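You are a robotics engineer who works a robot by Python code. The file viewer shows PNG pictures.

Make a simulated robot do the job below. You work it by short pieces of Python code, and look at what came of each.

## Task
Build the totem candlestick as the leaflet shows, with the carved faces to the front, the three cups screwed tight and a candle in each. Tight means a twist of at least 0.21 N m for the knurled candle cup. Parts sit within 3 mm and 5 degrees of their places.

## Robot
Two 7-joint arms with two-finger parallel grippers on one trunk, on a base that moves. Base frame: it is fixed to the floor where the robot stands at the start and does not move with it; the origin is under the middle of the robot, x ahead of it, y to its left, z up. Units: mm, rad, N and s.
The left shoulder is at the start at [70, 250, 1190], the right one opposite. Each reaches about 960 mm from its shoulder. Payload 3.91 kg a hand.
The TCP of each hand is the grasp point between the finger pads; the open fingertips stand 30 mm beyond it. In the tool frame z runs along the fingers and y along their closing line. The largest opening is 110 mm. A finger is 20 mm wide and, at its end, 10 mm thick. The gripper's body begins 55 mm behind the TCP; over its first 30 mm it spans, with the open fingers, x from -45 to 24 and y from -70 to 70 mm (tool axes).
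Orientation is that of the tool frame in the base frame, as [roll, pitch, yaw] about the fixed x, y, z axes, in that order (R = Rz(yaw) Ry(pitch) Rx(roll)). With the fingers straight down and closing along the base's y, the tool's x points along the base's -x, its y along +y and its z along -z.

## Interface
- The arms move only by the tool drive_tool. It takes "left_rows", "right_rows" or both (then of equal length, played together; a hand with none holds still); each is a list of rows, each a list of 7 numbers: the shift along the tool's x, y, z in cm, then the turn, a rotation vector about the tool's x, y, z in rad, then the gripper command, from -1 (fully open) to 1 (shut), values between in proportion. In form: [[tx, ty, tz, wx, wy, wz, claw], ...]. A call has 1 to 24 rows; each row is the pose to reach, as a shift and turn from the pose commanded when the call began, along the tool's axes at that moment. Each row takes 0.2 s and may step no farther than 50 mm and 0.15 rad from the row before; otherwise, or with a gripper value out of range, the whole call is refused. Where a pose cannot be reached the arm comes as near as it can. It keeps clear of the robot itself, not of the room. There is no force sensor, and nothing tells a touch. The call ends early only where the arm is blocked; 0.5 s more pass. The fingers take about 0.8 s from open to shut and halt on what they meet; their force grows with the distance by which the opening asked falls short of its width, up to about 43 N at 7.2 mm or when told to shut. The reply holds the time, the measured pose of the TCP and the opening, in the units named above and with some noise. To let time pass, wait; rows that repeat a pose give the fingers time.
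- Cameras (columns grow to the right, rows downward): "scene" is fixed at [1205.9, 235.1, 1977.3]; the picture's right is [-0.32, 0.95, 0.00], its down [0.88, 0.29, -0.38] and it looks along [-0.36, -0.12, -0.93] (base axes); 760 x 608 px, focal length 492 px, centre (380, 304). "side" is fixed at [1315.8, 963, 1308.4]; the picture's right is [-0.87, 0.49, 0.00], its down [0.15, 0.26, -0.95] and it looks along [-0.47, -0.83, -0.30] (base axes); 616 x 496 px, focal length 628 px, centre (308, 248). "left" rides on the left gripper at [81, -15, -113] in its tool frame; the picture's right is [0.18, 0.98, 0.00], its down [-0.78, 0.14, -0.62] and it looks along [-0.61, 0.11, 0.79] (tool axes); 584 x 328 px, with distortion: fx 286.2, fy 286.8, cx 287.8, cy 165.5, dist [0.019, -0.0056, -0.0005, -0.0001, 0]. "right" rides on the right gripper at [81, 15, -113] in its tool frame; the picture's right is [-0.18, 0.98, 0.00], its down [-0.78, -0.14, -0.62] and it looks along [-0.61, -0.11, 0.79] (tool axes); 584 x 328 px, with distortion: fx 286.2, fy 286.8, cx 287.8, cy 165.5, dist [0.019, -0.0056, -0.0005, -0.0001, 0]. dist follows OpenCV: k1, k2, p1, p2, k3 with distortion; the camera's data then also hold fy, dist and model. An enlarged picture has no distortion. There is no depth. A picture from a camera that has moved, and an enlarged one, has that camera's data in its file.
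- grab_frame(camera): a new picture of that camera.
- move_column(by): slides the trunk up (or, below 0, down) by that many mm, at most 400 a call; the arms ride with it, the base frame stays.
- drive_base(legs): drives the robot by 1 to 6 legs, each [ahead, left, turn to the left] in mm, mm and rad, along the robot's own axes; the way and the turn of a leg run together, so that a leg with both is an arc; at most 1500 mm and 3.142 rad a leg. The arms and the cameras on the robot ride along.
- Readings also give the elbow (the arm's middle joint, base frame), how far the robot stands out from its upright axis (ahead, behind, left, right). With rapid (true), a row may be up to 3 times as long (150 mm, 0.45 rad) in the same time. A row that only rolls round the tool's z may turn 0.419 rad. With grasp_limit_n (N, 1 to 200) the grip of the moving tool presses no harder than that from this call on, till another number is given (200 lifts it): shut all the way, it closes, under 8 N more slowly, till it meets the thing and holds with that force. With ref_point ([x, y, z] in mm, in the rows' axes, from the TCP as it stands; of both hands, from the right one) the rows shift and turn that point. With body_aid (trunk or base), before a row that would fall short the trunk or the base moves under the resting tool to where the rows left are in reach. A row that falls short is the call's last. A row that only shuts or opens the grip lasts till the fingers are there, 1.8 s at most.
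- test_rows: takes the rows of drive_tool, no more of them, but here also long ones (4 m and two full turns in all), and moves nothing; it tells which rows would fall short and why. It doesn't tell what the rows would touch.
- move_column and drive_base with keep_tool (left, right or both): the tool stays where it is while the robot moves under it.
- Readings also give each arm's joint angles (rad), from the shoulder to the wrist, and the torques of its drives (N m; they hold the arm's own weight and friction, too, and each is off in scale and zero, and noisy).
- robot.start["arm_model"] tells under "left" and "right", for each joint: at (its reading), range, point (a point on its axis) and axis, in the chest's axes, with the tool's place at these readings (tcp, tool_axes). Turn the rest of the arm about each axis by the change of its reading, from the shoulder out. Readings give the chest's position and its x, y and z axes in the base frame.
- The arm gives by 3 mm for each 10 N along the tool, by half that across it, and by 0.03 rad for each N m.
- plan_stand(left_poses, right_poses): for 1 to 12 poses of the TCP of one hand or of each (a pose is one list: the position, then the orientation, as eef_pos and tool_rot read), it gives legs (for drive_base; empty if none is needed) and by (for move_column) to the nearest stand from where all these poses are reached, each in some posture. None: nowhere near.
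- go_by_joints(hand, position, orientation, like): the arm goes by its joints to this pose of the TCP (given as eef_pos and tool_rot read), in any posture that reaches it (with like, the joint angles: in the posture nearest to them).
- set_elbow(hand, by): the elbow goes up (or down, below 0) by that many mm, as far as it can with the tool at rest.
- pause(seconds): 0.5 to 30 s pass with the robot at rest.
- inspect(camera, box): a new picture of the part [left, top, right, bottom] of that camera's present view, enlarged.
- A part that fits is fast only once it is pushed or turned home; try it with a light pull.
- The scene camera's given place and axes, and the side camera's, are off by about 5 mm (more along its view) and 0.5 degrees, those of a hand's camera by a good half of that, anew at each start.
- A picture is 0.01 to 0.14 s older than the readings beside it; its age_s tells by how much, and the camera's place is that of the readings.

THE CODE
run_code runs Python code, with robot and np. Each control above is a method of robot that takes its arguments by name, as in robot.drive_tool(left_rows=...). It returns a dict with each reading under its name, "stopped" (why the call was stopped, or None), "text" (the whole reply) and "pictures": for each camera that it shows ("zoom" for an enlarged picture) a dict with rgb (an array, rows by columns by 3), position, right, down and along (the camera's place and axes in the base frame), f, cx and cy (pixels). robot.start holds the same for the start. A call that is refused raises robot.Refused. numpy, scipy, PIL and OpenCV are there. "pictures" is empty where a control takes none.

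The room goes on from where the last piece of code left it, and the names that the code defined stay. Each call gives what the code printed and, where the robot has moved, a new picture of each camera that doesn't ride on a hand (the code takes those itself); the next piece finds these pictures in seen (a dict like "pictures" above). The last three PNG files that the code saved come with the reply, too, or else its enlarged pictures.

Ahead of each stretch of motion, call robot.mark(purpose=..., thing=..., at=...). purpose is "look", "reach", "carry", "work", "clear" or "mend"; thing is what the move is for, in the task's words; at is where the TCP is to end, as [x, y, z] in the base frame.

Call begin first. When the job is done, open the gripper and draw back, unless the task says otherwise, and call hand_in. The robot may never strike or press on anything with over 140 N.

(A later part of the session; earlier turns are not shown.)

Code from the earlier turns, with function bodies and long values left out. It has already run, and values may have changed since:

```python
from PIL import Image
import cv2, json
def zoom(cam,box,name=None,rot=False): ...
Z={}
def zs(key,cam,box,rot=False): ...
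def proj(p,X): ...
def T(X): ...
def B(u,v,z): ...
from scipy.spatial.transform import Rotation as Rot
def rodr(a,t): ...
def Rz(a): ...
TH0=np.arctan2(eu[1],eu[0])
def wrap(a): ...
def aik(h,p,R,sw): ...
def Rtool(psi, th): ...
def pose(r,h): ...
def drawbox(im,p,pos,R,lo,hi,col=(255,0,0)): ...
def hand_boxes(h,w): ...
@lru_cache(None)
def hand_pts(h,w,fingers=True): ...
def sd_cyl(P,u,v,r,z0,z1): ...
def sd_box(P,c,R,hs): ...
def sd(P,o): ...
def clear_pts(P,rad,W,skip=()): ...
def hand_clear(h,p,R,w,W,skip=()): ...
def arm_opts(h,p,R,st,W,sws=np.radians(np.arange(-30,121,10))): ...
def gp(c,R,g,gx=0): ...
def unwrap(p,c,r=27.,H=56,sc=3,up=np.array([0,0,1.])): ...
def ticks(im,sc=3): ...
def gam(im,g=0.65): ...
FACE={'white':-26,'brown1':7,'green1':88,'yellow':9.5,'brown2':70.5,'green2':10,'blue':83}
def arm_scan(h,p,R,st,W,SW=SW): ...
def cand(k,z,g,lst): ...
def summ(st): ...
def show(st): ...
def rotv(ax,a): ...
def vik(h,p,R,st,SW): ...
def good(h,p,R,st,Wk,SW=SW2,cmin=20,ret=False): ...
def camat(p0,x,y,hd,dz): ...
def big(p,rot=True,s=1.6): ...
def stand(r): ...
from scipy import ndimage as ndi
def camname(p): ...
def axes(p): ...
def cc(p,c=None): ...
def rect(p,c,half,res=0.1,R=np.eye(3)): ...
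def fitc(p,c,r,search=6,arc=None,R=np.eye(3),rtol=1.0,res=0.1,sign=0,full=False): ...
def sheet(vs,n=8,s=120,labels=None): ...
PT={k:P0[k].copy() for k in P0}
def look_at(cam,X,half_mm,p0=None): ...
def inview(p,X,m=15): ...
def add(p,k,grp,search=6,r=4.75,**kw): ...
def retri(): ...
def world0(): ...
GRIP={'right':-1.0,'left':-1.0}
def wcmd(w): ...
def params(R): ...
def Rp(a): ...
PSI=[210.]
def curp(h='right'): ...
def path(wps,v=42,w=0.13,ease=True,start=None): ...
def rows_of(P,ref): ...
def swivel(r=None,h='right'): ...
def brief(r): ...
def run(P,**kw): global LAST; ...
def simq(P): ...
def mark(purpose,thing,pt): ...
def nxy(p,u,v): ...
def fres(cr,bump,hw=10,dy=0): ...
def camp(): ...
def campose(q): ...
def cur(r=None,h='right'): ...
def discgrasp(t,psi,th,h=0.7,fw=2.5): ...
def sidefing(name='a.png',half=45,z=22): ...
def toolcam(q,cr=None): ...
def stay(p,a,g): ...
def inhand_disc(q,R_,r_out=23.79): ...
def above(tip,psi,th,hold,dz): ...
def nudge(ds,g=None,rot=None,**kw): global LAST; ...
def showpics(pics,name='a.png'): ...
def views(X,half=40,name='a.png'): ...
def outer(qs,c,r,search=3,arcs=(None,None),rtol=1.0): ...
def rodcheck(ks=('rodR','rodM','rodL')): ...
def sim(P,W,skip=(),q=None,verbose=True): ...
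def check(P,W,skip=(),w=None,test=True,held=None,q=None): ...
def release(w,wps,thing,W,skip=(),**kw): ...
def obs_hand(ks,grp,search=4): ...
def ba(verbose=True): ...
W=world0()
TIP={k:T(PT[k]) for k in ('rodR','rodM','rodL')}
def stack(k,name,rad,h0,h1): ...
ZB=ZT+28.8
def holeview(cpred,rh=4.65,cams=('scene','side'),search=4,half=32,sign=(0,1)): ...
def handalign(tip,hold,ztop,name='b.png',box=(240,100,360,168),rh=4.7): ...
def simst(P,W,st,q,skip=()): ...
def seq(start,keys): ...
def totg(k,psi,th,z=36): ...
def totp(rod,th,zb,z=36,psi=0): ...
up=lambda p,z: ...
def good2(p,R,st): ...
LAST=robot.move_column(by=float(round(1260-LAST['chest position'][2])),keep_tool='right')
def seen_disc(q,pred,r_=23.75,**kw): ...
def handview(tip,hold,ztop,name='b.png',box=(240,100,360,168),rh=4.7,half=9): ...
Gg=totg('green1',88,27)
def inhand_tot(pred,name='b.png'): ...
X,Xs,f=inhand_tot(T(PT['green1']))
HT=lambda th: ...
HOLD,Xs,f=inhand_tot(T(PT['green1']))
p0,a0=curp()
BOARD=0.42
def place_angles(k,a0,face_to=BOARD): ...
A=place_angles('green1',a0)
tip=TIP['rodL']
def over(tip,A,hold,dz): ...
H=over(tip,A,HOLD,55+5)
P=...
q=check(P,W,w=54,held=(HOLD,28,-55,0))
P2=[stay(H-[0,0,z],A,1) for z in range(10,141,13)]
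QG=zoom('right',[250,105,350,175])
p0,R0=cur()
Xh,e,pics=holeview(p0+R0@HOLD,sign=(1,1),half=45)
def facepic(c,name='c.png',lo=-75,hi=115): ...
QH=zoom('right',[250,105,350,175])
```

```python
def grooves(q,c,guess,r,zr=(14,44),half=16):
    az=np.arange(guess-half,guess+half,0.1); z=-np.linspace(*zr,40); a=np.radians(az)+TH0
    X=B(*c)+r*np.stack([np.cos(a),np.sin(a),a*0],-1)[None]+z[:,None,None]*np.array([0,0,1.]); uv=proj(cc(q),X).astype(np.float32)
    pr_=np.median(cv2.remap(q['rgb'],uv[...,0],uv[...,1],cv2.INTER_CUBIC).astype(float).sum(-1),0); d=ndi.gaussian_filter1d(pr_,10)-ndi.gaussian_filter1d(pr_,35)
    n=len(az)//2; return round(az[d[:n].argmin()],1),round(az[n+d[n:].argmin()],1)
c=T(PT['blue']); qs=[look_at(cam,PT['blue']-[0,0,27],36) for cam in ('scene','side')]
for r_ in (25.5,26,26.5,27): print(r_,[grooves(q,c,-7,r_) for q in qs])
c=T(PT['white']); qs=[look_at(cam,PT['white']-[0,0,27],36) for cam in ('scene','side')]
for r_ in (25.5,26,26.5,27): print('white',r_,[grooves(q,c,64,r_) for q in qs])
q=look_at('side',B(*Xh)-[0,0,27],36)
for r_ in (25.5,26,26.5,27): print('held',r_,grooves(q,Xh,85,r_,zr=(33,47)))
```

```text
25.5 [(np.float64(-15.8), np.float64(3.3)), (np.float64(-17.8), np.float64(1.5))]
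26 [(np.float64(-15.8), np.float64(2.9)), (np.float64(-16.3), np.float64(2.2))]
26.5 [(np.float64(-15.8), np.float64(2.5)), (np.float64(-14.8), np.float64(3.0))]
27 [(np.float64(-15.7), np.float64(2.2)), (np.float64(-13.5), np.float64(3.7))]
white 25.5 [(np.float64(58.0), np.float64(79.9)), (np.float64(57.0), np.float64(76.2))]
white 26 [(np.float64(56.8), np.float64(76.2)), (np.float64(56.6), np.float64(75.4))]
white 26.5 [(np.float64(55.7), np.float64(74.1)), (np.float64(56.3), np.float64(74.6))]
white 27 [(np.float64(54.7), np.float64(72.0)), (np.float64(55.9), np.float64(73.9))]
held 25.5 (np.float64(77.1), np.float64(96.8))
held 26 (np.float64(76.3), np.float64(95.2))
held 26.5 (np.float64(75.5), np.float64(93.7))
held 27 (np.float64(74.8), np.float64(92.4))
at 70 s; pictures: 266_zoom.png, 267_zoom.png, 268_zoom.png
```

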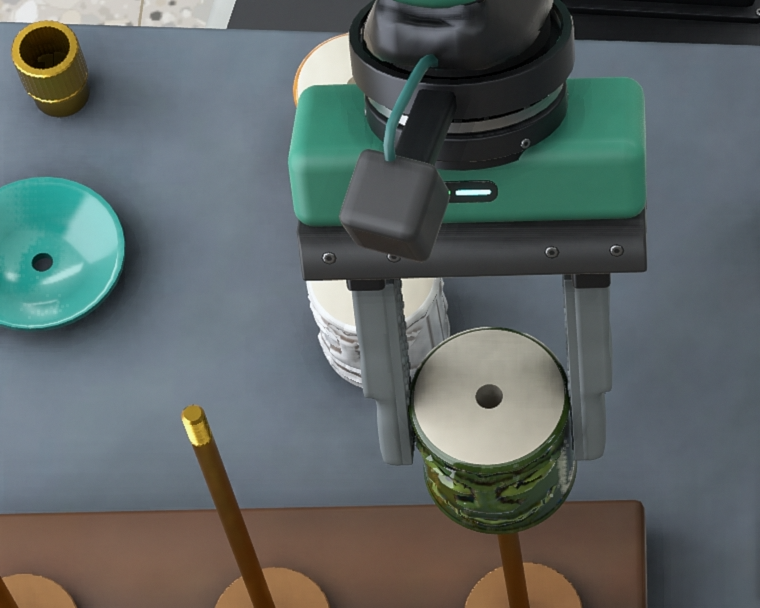

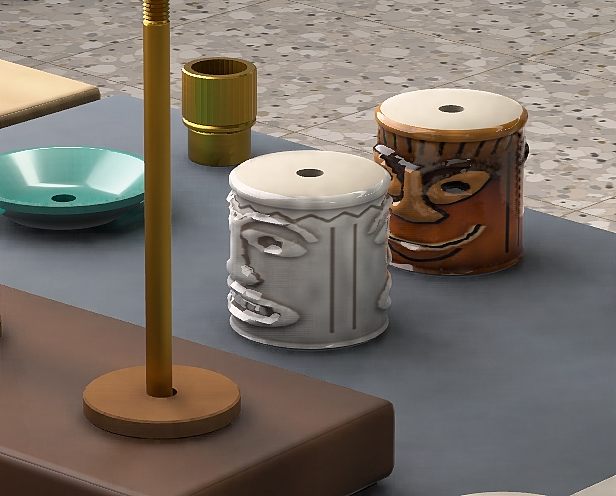

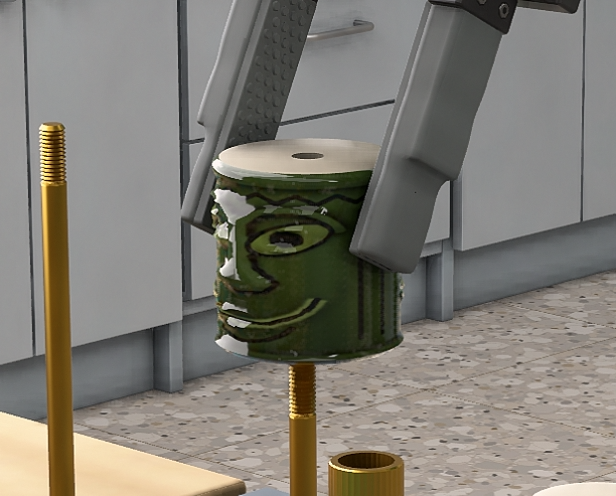

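```python
FACE['blue']=83.4; FACE['white']=-24.2
def adjust(d,dpsi,c,zs,dth=0):
    """shift the held part by d (u,v), turn it by dpsi about its axis through c, and go down by zs"""
    p0,R0=cur(); Rr=Rz(np.radians(dpsi))@rodr(-Rz(np.radians(params(R0)[0]))[:,1],np.radians(dth)); off=c+Rr@(p0-c)-p0; rv=Rot.from_matrix(Rr).as_rotvec()
    PSI[0]+=dpsi
    return nudge([off+[d[0],d[1],z] for z in zs],rot=[rv]*len(zs))
adjust((tip-Xh)[:2]-[0.1,0],5.1,Xh,[-1.0])
def totstate(tip,zr=(33,47)):
    p0,R0=cur(); Xh,e,pics=holeview(p0+R0@HOLD,sign=(1,1),half=45); showpics(pics)
    upv=R0@RG.T@np.array([0,0,1.]); bot=Xh-55*upv
    q=look_at('side',B(*Xh)-[0,0,27],36); g=grooves(q,Xh,90,26.2,zr=zr,half=19)
    print('top-tip',(Xh-tip).round(2),e,'bottom-tip',(bot-tip).round(2),'grooves',g,'face %.1f'%(np.mean(g)-90)); return Xh,bot,np.mean(g)-90
RG=Rp(a0)
Xh,bot,fa=totstate(tip)
```

```text
t 70.4 stop None tcp [ -10.9   97.1 1086.7] ang [ 5.52 27.46  0.66] w 54.2 sw 4 q [1.62, 0.3, -1.63, 1.68, -1.98, 1.34, 1.26] tq [19.26, 1.0, 10.55, -0.39, -0.87, -0.46, 0.05] chz 1258.9
top-tip [ 0.46 -0.72 57.24] [0.02 0.02] bottom-tip [ 0.73 -0.4   2.24] grooves (np.float64(81.4), np.float64(91.2)) face -3.7
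at 70 s; pictures: scene, side, a.png
```

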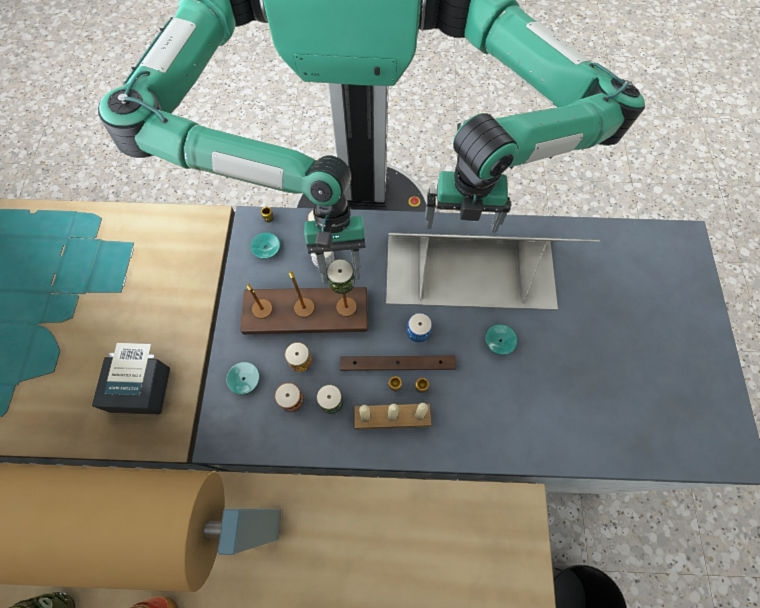

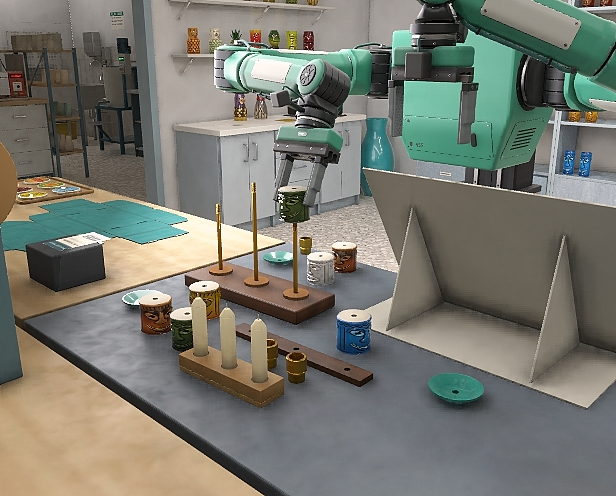

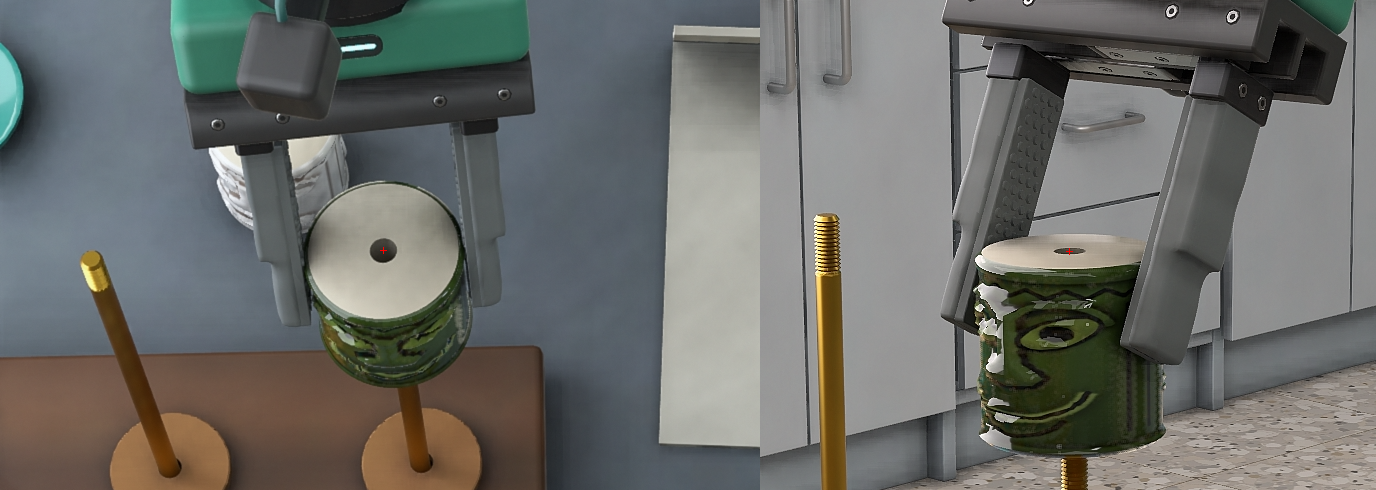

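```python
nudge([[-0.55,0.5,z] for z in (-1.5,-4,-8,-17,-32,-48)])
p0,R0=cur(); Xh2,e,pics=holeview(p0+R0@HOLD,sign=(1,1),half=45); showpics(pics); print((Xh2-tip).round(2),e)
QH=zoom('right',[250,105,350,175]); Image.fromarray(np.hstack([gam(QG['rgb']),gam(QH['rgb'])])).save('b.png'); rodcheck(('rodR','rodM'))
```

```text
t 72.0 stop None tcp [ -11.3   99.1 1038.3] ang [ 5.41 27.44  0.6 ] w 54.2 sw 4 q [1.55, 0.29, -1.68, 1.67, -2.06, 1.3, 1.29] tq [19.33, 0.71, 10.36, 0.57, -0.31, -0.33, 0.01] chz 1258.2
[-0.83 -0.07  9.46] [0.02 0.02]
{'rodR': [[0.0, 0.0, 0.98], [0.0, 0.0, 0.94]], 'rodM': [[0.0, 0.0, 0.97], [0.0, 0.0, 0.94]]}
at 72 s; pictures: scene, side, a.png, b.png
```

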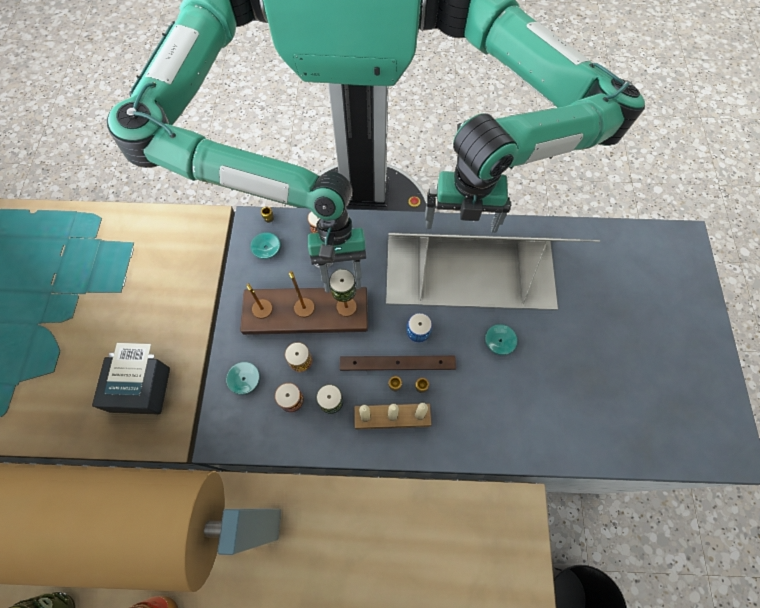

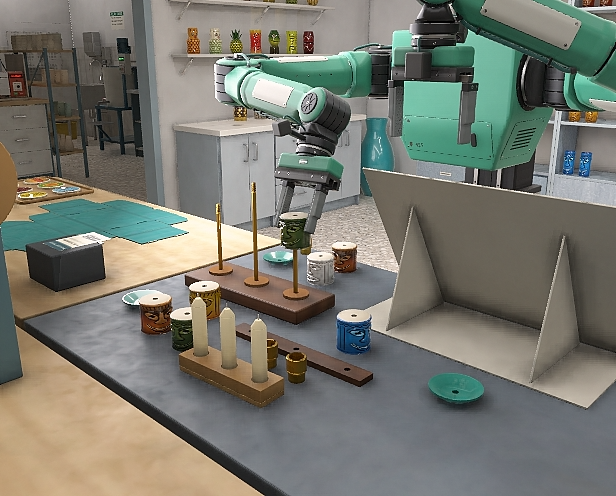

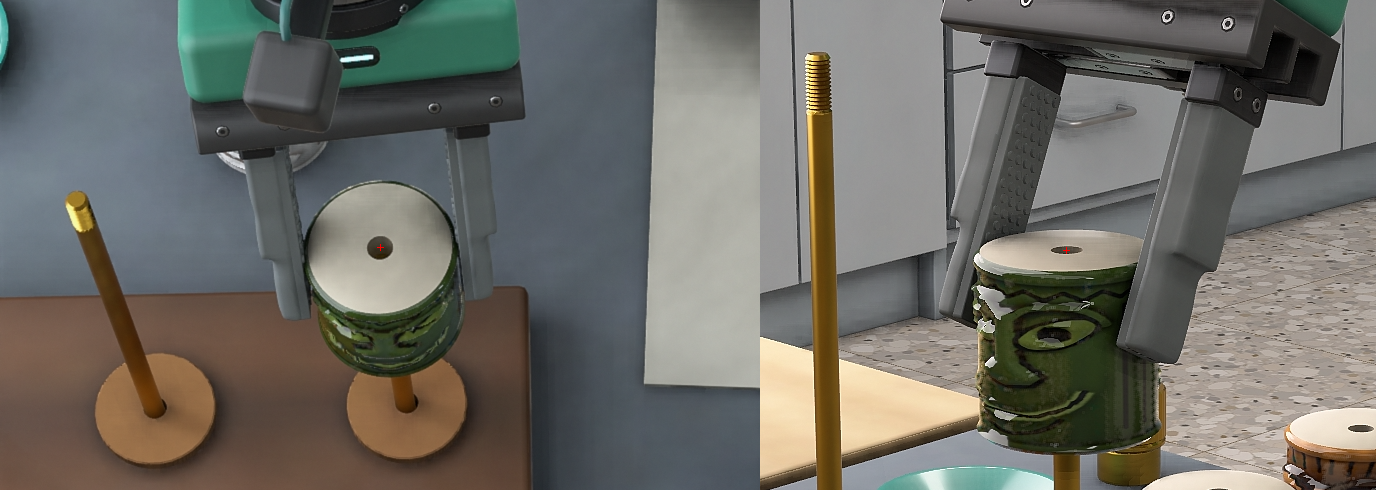

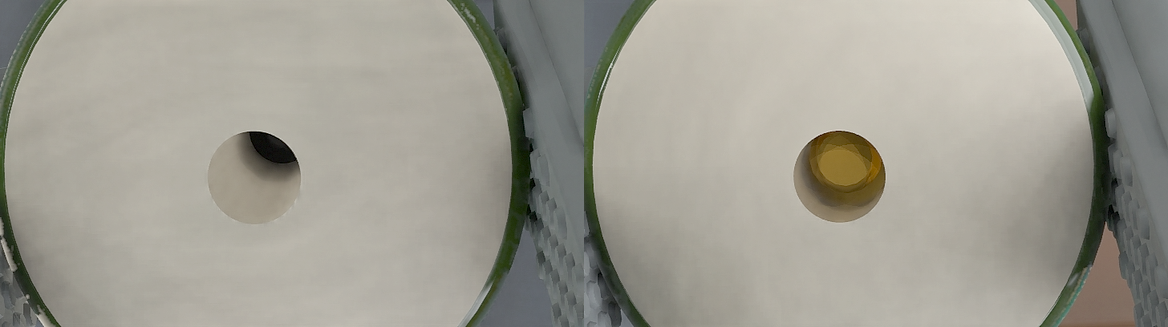

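```python
nudge([[0.7,0.1,z] for z in (-20,-48,-72,-84,-88)])
p0,a0=curp(); R0=cur()[1]; print(p0+R0@HOLD); qs=views(p0+R0@HOLD-[0,0,27],45); stack('rodL','greenL',28,6,61)
Gw=totg('white',-24.2,42); g0=GRIP['right']; GRIP['right']=wcmd(72)
P=path([(p0+[-25,-2,22],(5,28),None),(p0+[-70,-8,50],(1,30),None)]); q=check(P,W,skip=('board','discL'),test=False)
P=path([(up(Gw,990)+[-12,6,0],(-22,41),None),(Gw+[-8,4,35],(-24.2,42),None),(Gw,(-24.2,42),None)],start=(P[-1][0],np.array([1,30,0]))); q=check(P,W,q=q); print(np.array([np.r_[x[0],x[3]] for x in P]).round())
GRIP['right']=g0
print(hand_clear('right',Gw,Rtool(-24.2,42),72,W,skip=('white',)))
```

```text
t 73.4 stop None tcp [-10.   98.1 950.8] ang [ 5.46 27.42  0.55] w 54.2 sw 4 q [1.44, 0.27, -1.76, 1.61, -2.18, 1.19, 1.32] tq [19.19, 0.15, 10.13, 0.83, -0.78, -0.34, 0.05] chz 1258.2
[ -2.36820522  98.68202507 952.47169284]
4 rows; hand clearance 7.3 greenL at row 0; [7, 14, 35, 43]
arm clearance (np.float64(74.0), 'stand', 0) joint margin (np.float64(0.63), 6, 3) max step 0.10 err 0.0000 min q6 1.22 end q [1.5, 0.32, -1.74, 1.88, -2.23, 1.38, 1.57] elbow [-225. -273. 1228.]
7 rows; hand clearance 4.5 brown1 at row 6; [51, 53, 52, 47, 17, 7, 4]
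arm clearance (np.float64(96.7), 'brown1', 6) joint margin (np.float64(0.2), 6, 4) max step 0.17 err 0.0001 min q6 1.44 end q [1.33, 0.28, -1.94, 2.01, -2.57, 1.73, 2.21] elbow [-231. -256. 1160.]
[[ -96.   84. 1001.   -2.]
 [-124.   72. 1000.   -8.]
 [-150.   61.  998.  -15.]
 [-169.   51.  992.  -21.]
 [-168.   48.  960.  -24.]
 [-162.   45.  922.  -24.]
 [-159.   44.  910.  -24.]]
(np.float64(4.542584269948824), 'brown1')
at 73 s; pictures: scene, side, a.png
```

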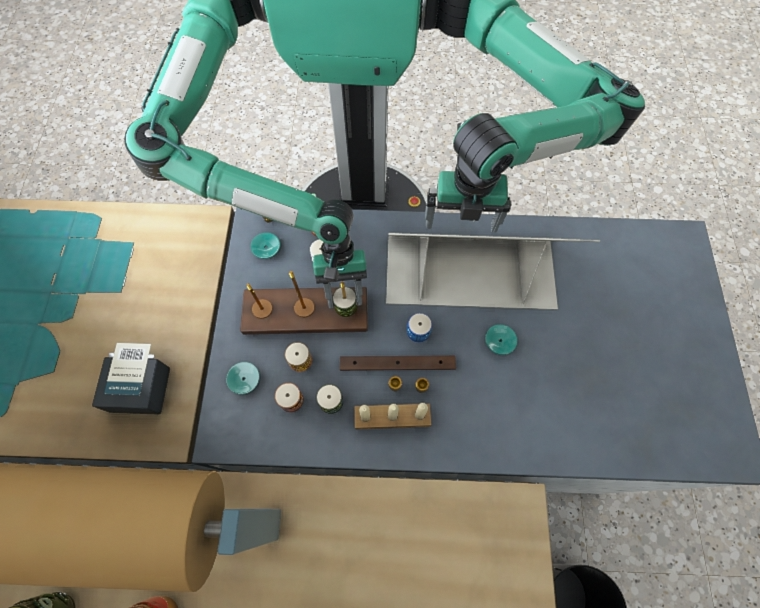

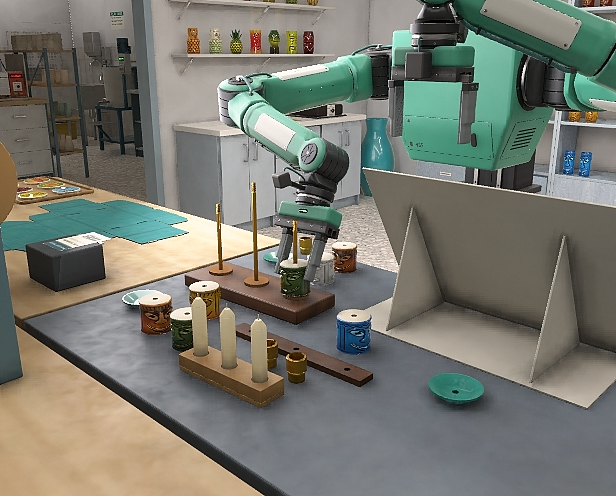

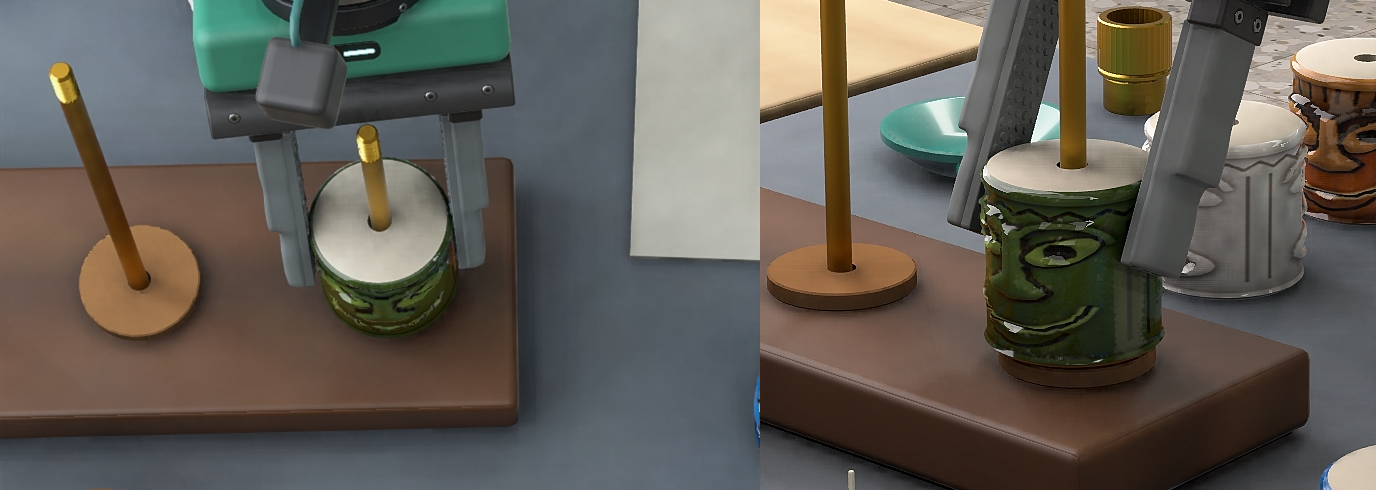

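```python
def hand_boxes(h,w):
    s=-1 if h=='left' else 1
    bx=[]
    for g in (1,-1):
        bx.append(([-11,g*w/2,0],[11,g*(w/2+10),30]))
        bx.append(([-11,g*w/2,-55],[11,g*(w/2+15),2]))
    bx.append(([-24,-57,-100],[24,57,-55]))
    bx.append(([-12,-max(54,w/2+15),-72],[12,max(54,w/2+15),-45]))
    bx.append(([-45,-16,-92],[-20,16,-55]))
    bx.append(([73,s*16-13,-137],[102,s*16+13,-107]))
    bx.append(([30,s*11-7,-129],[75,s*11+7,-119]))
    return bx
hand_pts.cache_clear()
for th,z in [(42,36),(42,42),(41,42),(40,42),(40,44)]:
    Gw=totg('white',-24.2,th,z); Pw=totp('rodM',th,ZB+6,z)
    print(th,z,hand_clear('right',Gw,Rtool(-24.2,th),70,W,skip=('white',)),hand_clear('right',Pw,Rtool(0,th),70,W,skip=('board','discM')))
```

```text
42 36 (np.float64(4.542584269948824), 'brown1') (np.float64(8.355255212588022), 'rodM')
42 42 (np.float64(10.458569387266715), 'brown1') (np.float64(12.38753310649268), 'rodM')
41 42 (np.float64(11.868509531803609), 'brown1') (np.float64(10.815677620108614), 'rodM')
40 42 (np.float64(13.273708186555032), 'brown1') (np.float64(9.692870734841891), 'rodM')
40 44 (np.float64(15.267952020376097), 'brown1') (np.float64(11.000343952017493), 'rodM')
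at 73 s; pictures: none, as the robot has not moved
```

```python
Gw=totg('white',-24.2,41,42)
release(70,[(p0+[-25,-2,22],(5,28),None),(p0+[-70,-8,50],(1,30),None)],'green totem',W,skip=('board','discL'))
P=path([(up(Gw,993)+[-10,5,0],(-22,40),None),(Gw+[-5,2,35],(-24.2,41),None),(Gw,(-24.2,41),None)]); check(P,W,test=False)
mark('reach','white totem',Gw); run(P)
X,Xs,f=inhand_tot(T(PT['white'])); p0,R0=cur(); print(X,Xs,f['r'])
HT=lambda th,z: np.array([0,0.2,17])+Rtool(0,th).T@[0,0,55-z]
print('want',HT(41,42),'move by',R0@(X-HT(41,42)))
def placed_face(rod,ztop,guess=90,zr=(14,44),name='a.png'):
    """centre of the top from its cream rim, then the grooves' angle in the side picture"""
    c=np.array([TIP[rod][0],TIP[rod][1],ztop]); q=look_at('scene',B(*c)-[0,0,20],36); f=fitc(cc(q),B(*c),25.6,1.5,rtol=0.9,sign=-1); c=T(f['X'])
    qs=look_at('side',B(*c)-[0,0,27],36); g=grooves(qs,c,guess,26.2,zr=zr,half=17); print(rod,'centre-rod',(c-TIP[rod])[:2].round(2),'r',round(f['r'],2),'grooves',g,'face %.1f'%(np.mean(g)-90))
    Image.fromarray(np.hstack([q['rgb'][56:552],qs['rgb'][:496]])).save(name); return c
placed_face('rodL',ZB+61)
```

```text
5 rows; hand clearance 6.0 greenL at row 0; [6, 6, 13, 34, 43]
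arm clearance (np.float64(70.2), 'stand', 0) joint margin (np.float64(0.63), 6, 4) max step 0.10 err 0.0000 min q6 1.19 end q [1.5, 0.32, -1.74, 1.88, -2.23, 1.38, 1.57] elbow [-225. -273. 1228.]
t 75.1 stop None tcp [ -80.7   90.9 1000.1] ang [ 1.09 30.1  -0.09] w 70.0 sw 4 q [1.5, 0.32, -1.74, 1.88, -2.24, 1.38, 1.57] tq [17.79, 0.35, 9.48, 0.57, -0.71, -0.04, 0.02] chz 1260.2
7 rows; hand clearance 6.9 white at row 5; [51, 52, 51, 48, 21, 6, 7]
arm clearance (np.float64(104.0), 'brown1', 6) joint margin (np.float64(0.21), 6, 4) max step 0.17 err 0.0001 min q6 1.44 end q [1.33, 0.29, -1.92, 2.01, -2.55, 1.73, 2.19] elbow [-231. -259. 1163.]
t 77.0 stop None tcp [-157.8   41.7  916.3] ang [-24.16  40.61  -0.17] w 70.0 sw 10 q [1.44, 0.25, -2.01, 2.03, -2.47, 1.67, 2.28] tq [16.33, 1.2, 8.06, 2.41, -0.71, 0.44, 0.02] chz 1256.5
[ 8.11419312 -0.60464073  7.45971466] [ 7.7031363  -0.67335318  8.11856972] 4.644127897302133
want [8.52876738 0.2        7.18877546] move by [ 0.20416244  0.78940029 -0.47737978]
rodL centre-rod [ 0.36 -0.19] r 25.6 grooves (np.float64(81.6), np.float64(100.7)) face 1.2
at 77 s; pictures: scene, side, b.png, a.png
```

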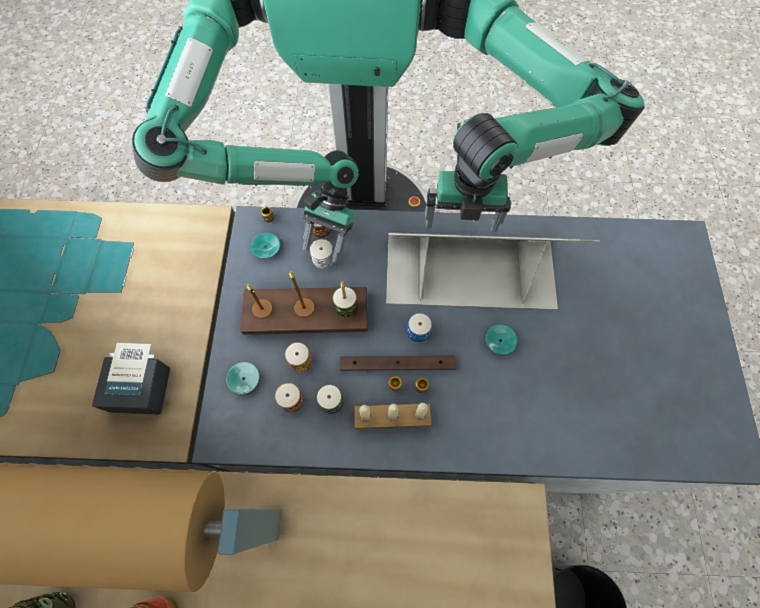

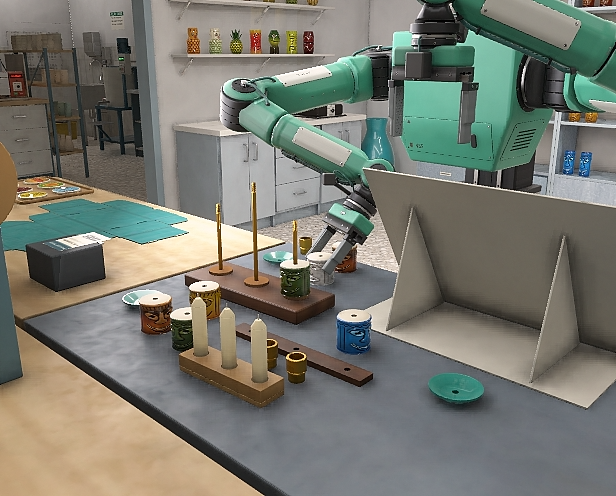

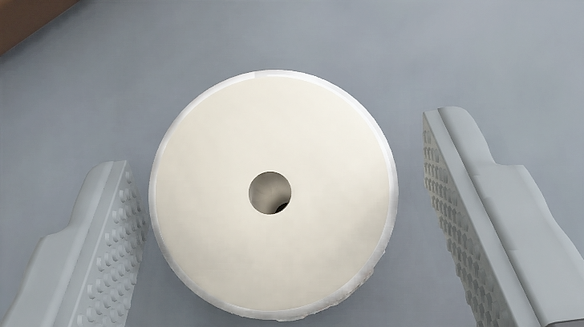

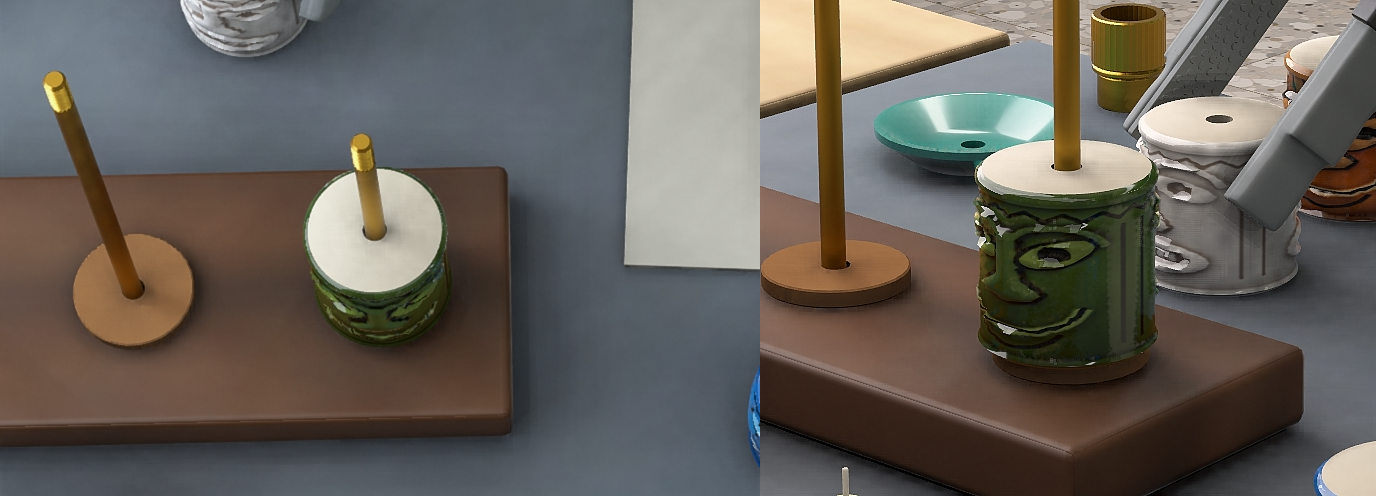

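```python
nudge([[0,0,0]],g=[1.0],grasp_limit_n=30)
assert 49<LAST['right_gripper_width']<57
HOLD,Xs,f=inhand_tot(T(PT['white'])); p0,a0=curp(); RG=Rp(a0); print(HOLD,Xs,a0); W.pop('white'); QG=zoom('right',[250,95,350,165])
Xh,e,pics=holeview(p0+RG@HOLD,sign=(1,1),half=45); showpics(pics); print(Xh,T(PT['white']),e)
q=look_at('side',B(*Xh)-[0,0,27],36); g=grooves(q,Xh,66,26.2,zr=(33,47),half=19); print(g,np.mean(g)-90)
```

```text
t 78.3 stop None tcp [-158.2   41.7  916.2] ang [-24.03  40.95  -0.12] w 54.0 sw 10 q [1.44, 0.25, -2.01, 2.03, -2.47, 1.67, 2.28] tq [16.38, 1.05, 7.9, 2.04, -0.82, 0.74, 0.05] chz 1256.5
[8.19680352 0.1776452  7.46646929] [7.97349312 0.1426449  7.82482002] [-24.03292909  40.94589142  -0.11500291]
[-148.32906951   38.09122573  916.0083989 ] [-148.28311363   38.85226077  915.96726747] [0.02 0.02]
(np.float64(56.6), np.float64(75.2)) -24.099999999999994
at 78 s; pictures: scene, side, b.png, a.png
```

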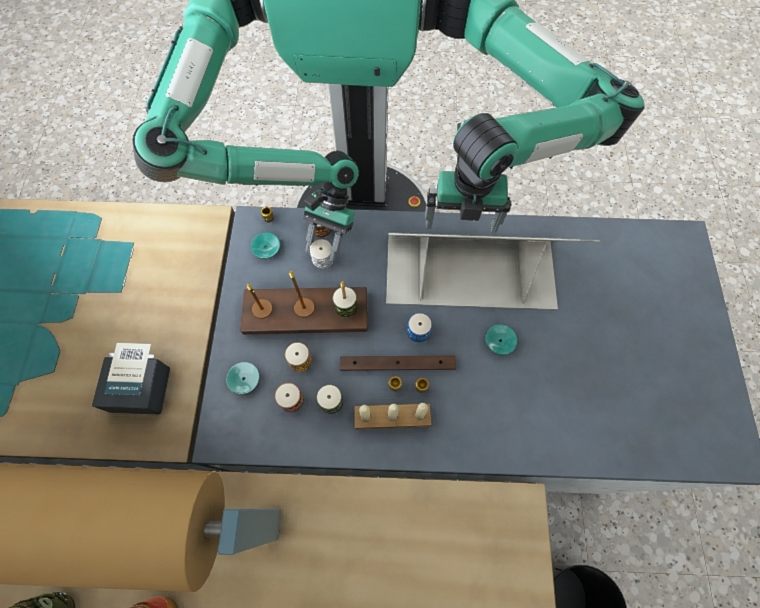

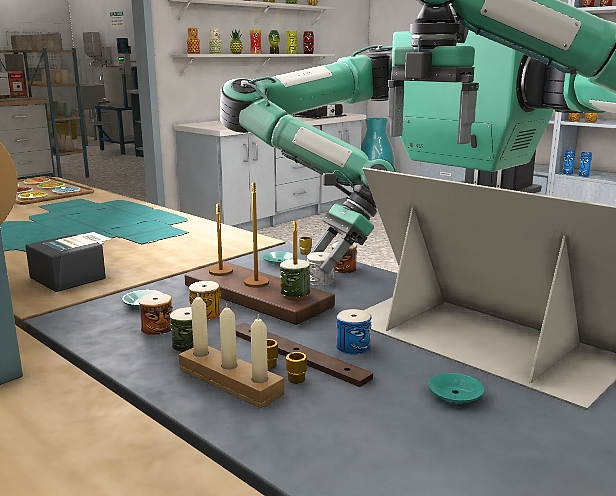

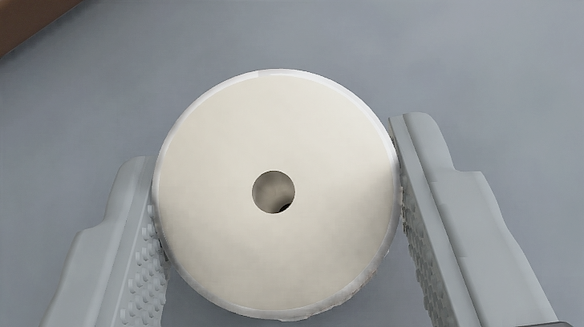

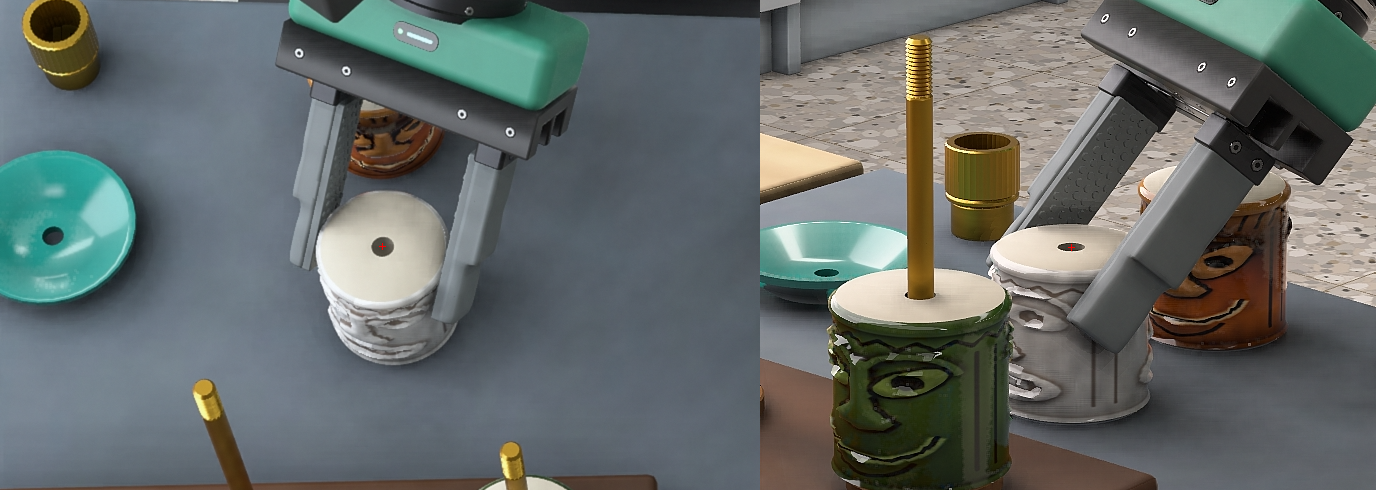

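```python
FACE['white']=-24.1; A=place_angles('white',a0); tip=TIP['rodM']; H=over(tip,A,HOLD,55+5)
P=path([(p0+[4,-2,70],(a0[0]+3,a0[1],a0[2]),None),(np.array([-105,18,1110.]),(-10,A[1],A[2]),None),(H+[-25,0,20],(-2,A[1],A[2]),None),(H+[0,0,10],A,None),(H,A,None)])
q=check(P,W,w=54,held=(HOLD,28,-55,0))
P2=[stay(H-[0,0,z],A,1) for z in range(14,196,18)]; check(P2,W,w=54,q=q,skip=('board',))
mark('carry','white totem onto the middle rod',over([tip[0],tip[1],ZB],A,HOLD,61)); run(P)
Xh,bot,fa=totstate(tip)
QH=zoom('right',[250,95,350,165]); Image.fromarray(np.hstack([gam(QG['rgb'],1),gam(QH['rgb'],1)])).save('b.png')
```

```text
10 rows; hand clearance 33.1 brown1 at row 0; [33, 62, 92, 102, 94, 76, 66, 62, 48, 38]
held clearance (np.float64(5.0), 'rodM') [35, 38, 59, 93, 80, 59, 35, 23, 17, 5]
arm clearance (np.float64(123.7), 'brown1', 0) joint margin (np.float64(0.32), 6, 1) max step 0.14 err 0.0000 min q6 1.27 end q [1.79, 0.52, -1.76, 1.9, -2.12, 1.27, 1.41] elbow [-268. -345. 1333.]
every row is in reach
11 rows; hand clearance 11.0 rodM at row 10; [28, 22, 22, 22, 22, 22, 22, 22, 22, 22, 10]
arm clearance (np.float64(85.9), 'rodM', 10) joint margin (np.float64(0.36), 5, 10) max step 0.04 err 0.0000 min q6 1.13 end q [1.5, 0.47, -1.92, 1.81, -2.5, 1.13, 1.6] elbow [-251. -328. 1225.]
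t 80.8 stop None tcp [ -13.     1.5 1145.8] ang [ 0.43 40.99 -0.17] w 54.0 sw 11 q [1.78, 0.52, -1.74, 1.91, -2.13, 1.28, 1.42] tq [17.82, 0.88, 9.94, -1.85, -1.3, -0.31, 0.09] chz 1261.0
top-tip [ 0.24  1.56 61.13] [0.14 0.14] bottom-tip [0.28 1.52 6.13] grooves (np.float64(81.3), np.float64(100.3)) face 0.8
at 81 s; pictures: scene, side, a.png, b.png
```

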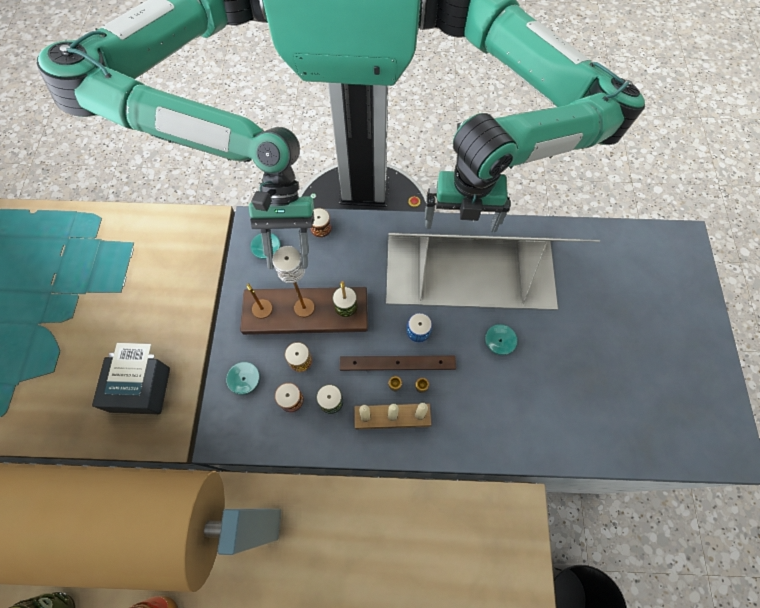

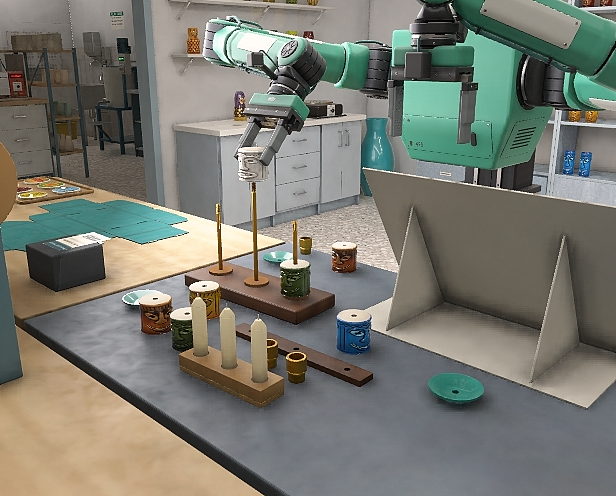

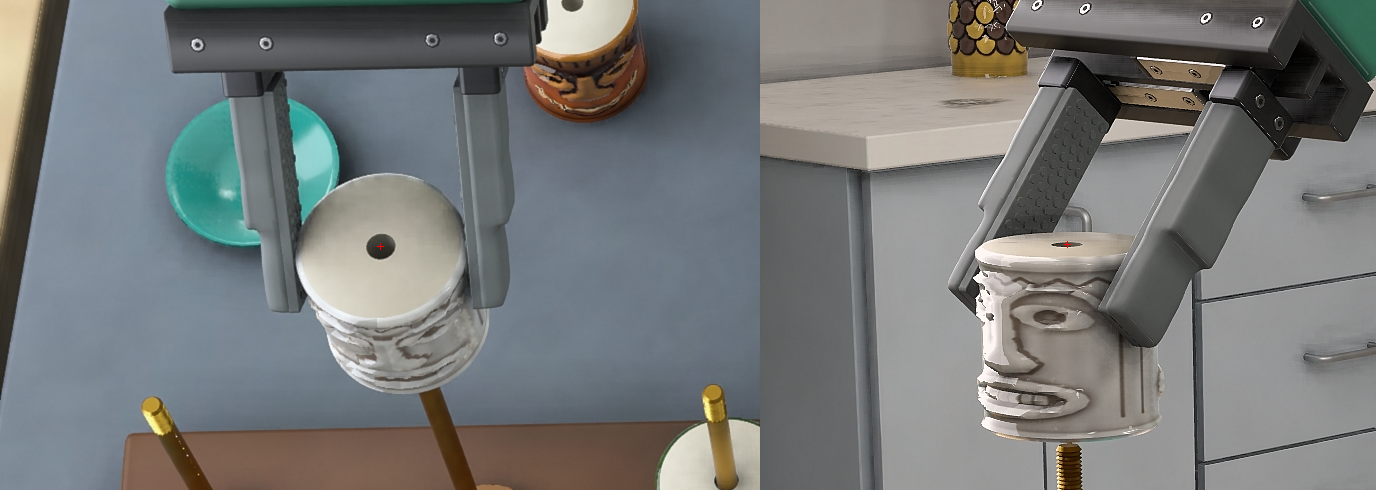

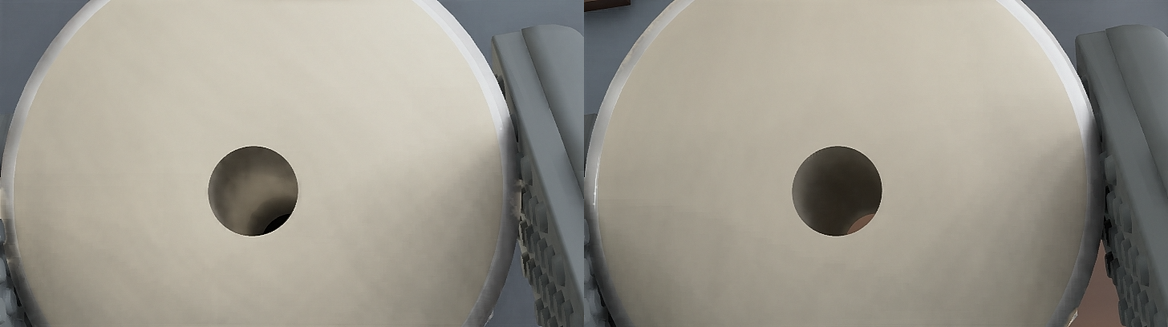

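```python
nudge([[-0.2,-1.35,z] for z in (-3,-6,-10,-19,-35,-54)])
p0,R0=cur(); Xh2,e,pics=holeview(p0+R0@HOLD,sign=(1,1),half=45); showpics(pics); print((Xh2-tip).round(2),e)
QH=zoom('right',[250,95,350,165]); Image.fromarray(np.hstack([QG['rgb'],QH['rgb']])).save('b.png'); rodcheck(('rodR','rodL'))
```

```text
t 82.4 stop None tcp [-1.3300e+01 -7.0000e-01  1.0911e+03] ang [ 0.34 40.98 -0.15] w 54.0 sw 11 q [1.7, 0.52, -1.79, 1.91, -2.24, 1.25, 1.48] tq [18.02, 0.67, 10.03, -0.95, -1.25, -0.2, 0.09] chz 1260.7
[ 0.15 -0.09  6.4 ] [0.08 0.08]
{'rodR': [[0.0, 0.0, 0.98], [0.0, 0.0, 0.94]], 'rodL': [[0.36, -0.36, 0.81], [0.0, 0.0, 0.96]]}
at 82 s; pictures: scene, side, a.png, b.png
```

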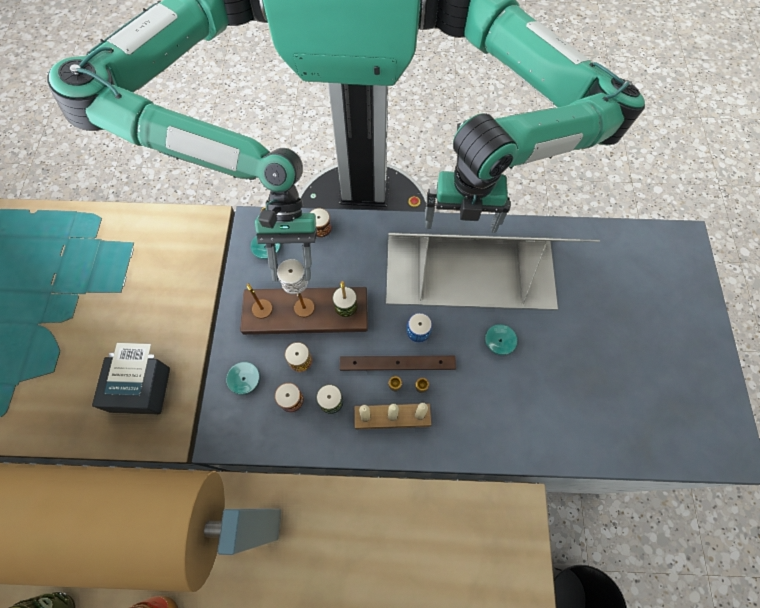

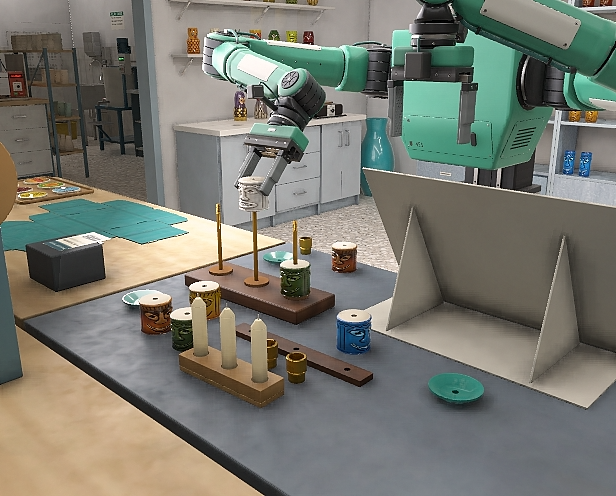

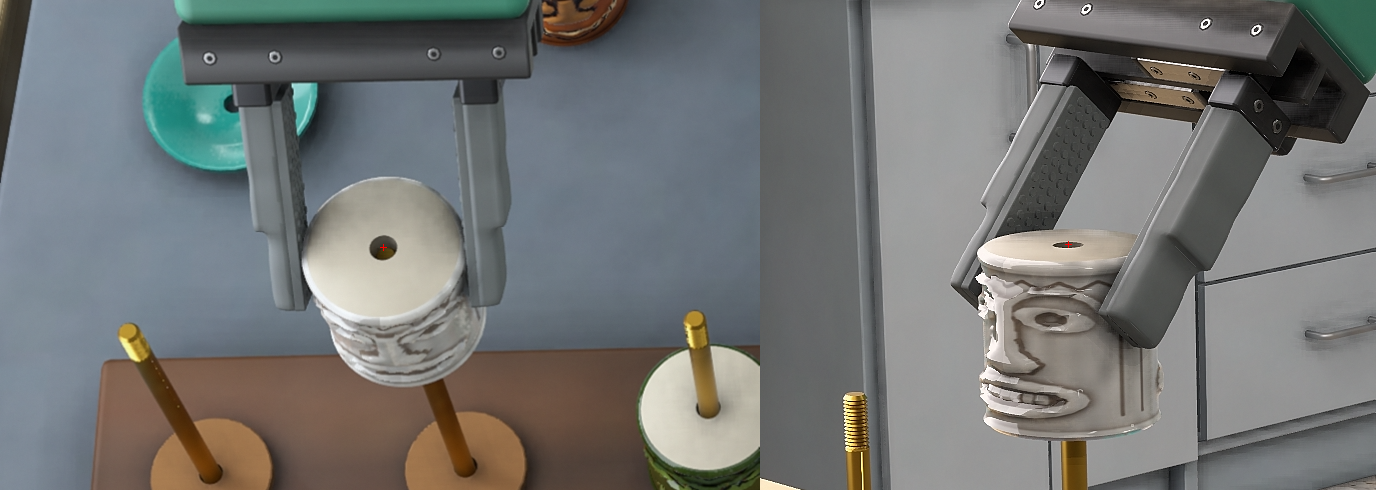

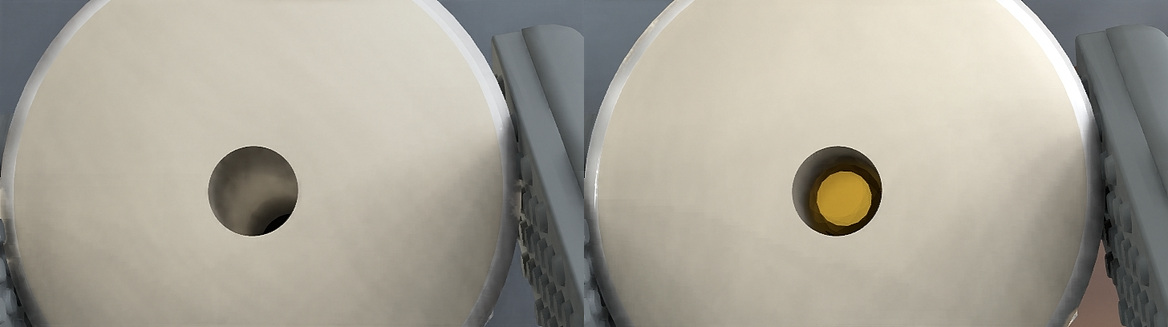

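```python
nudge([[0,0.003*-z,z] for z in (-22,-56,-92,-122,-135,-140)])
p0,a0=curp(); R0=cur()[1]; print(p0+R0@HOLD); qs=views(p0+R0@HOLD-[0,0,27],45); stack('rodM','whiteM',28,6,61)
for k in ['cup2','dish2']:
    pass
zs('dish3','side',[420,365,495,425]); zs('cupz','side',[255,330,325,390])
Image.fromarray(np.hstack([Z['dish3']['rgb'][:490],Z['cupz']['rgb'][:490]])).save('b.png')
```

```text
t 83.9 stop None tcp [-1.350e+01  5.000e-01  9.508e+02] ang [ 0.43 40.93 -0.19] w 54.0 sw 10 q [1.48, 0.48, -1.9, 1.82, -2.52, 1.14, 1.6] tq [18.2, 1.01, 9.75, 1.21, -1.22, 0.06, 0.08] chz 1263.2
[-2.38905402e+00  3.34204363e-01  9.50561334e+02]
at 84 s; pictures: scene, side, dish3.png, cupz.png, b.png
```

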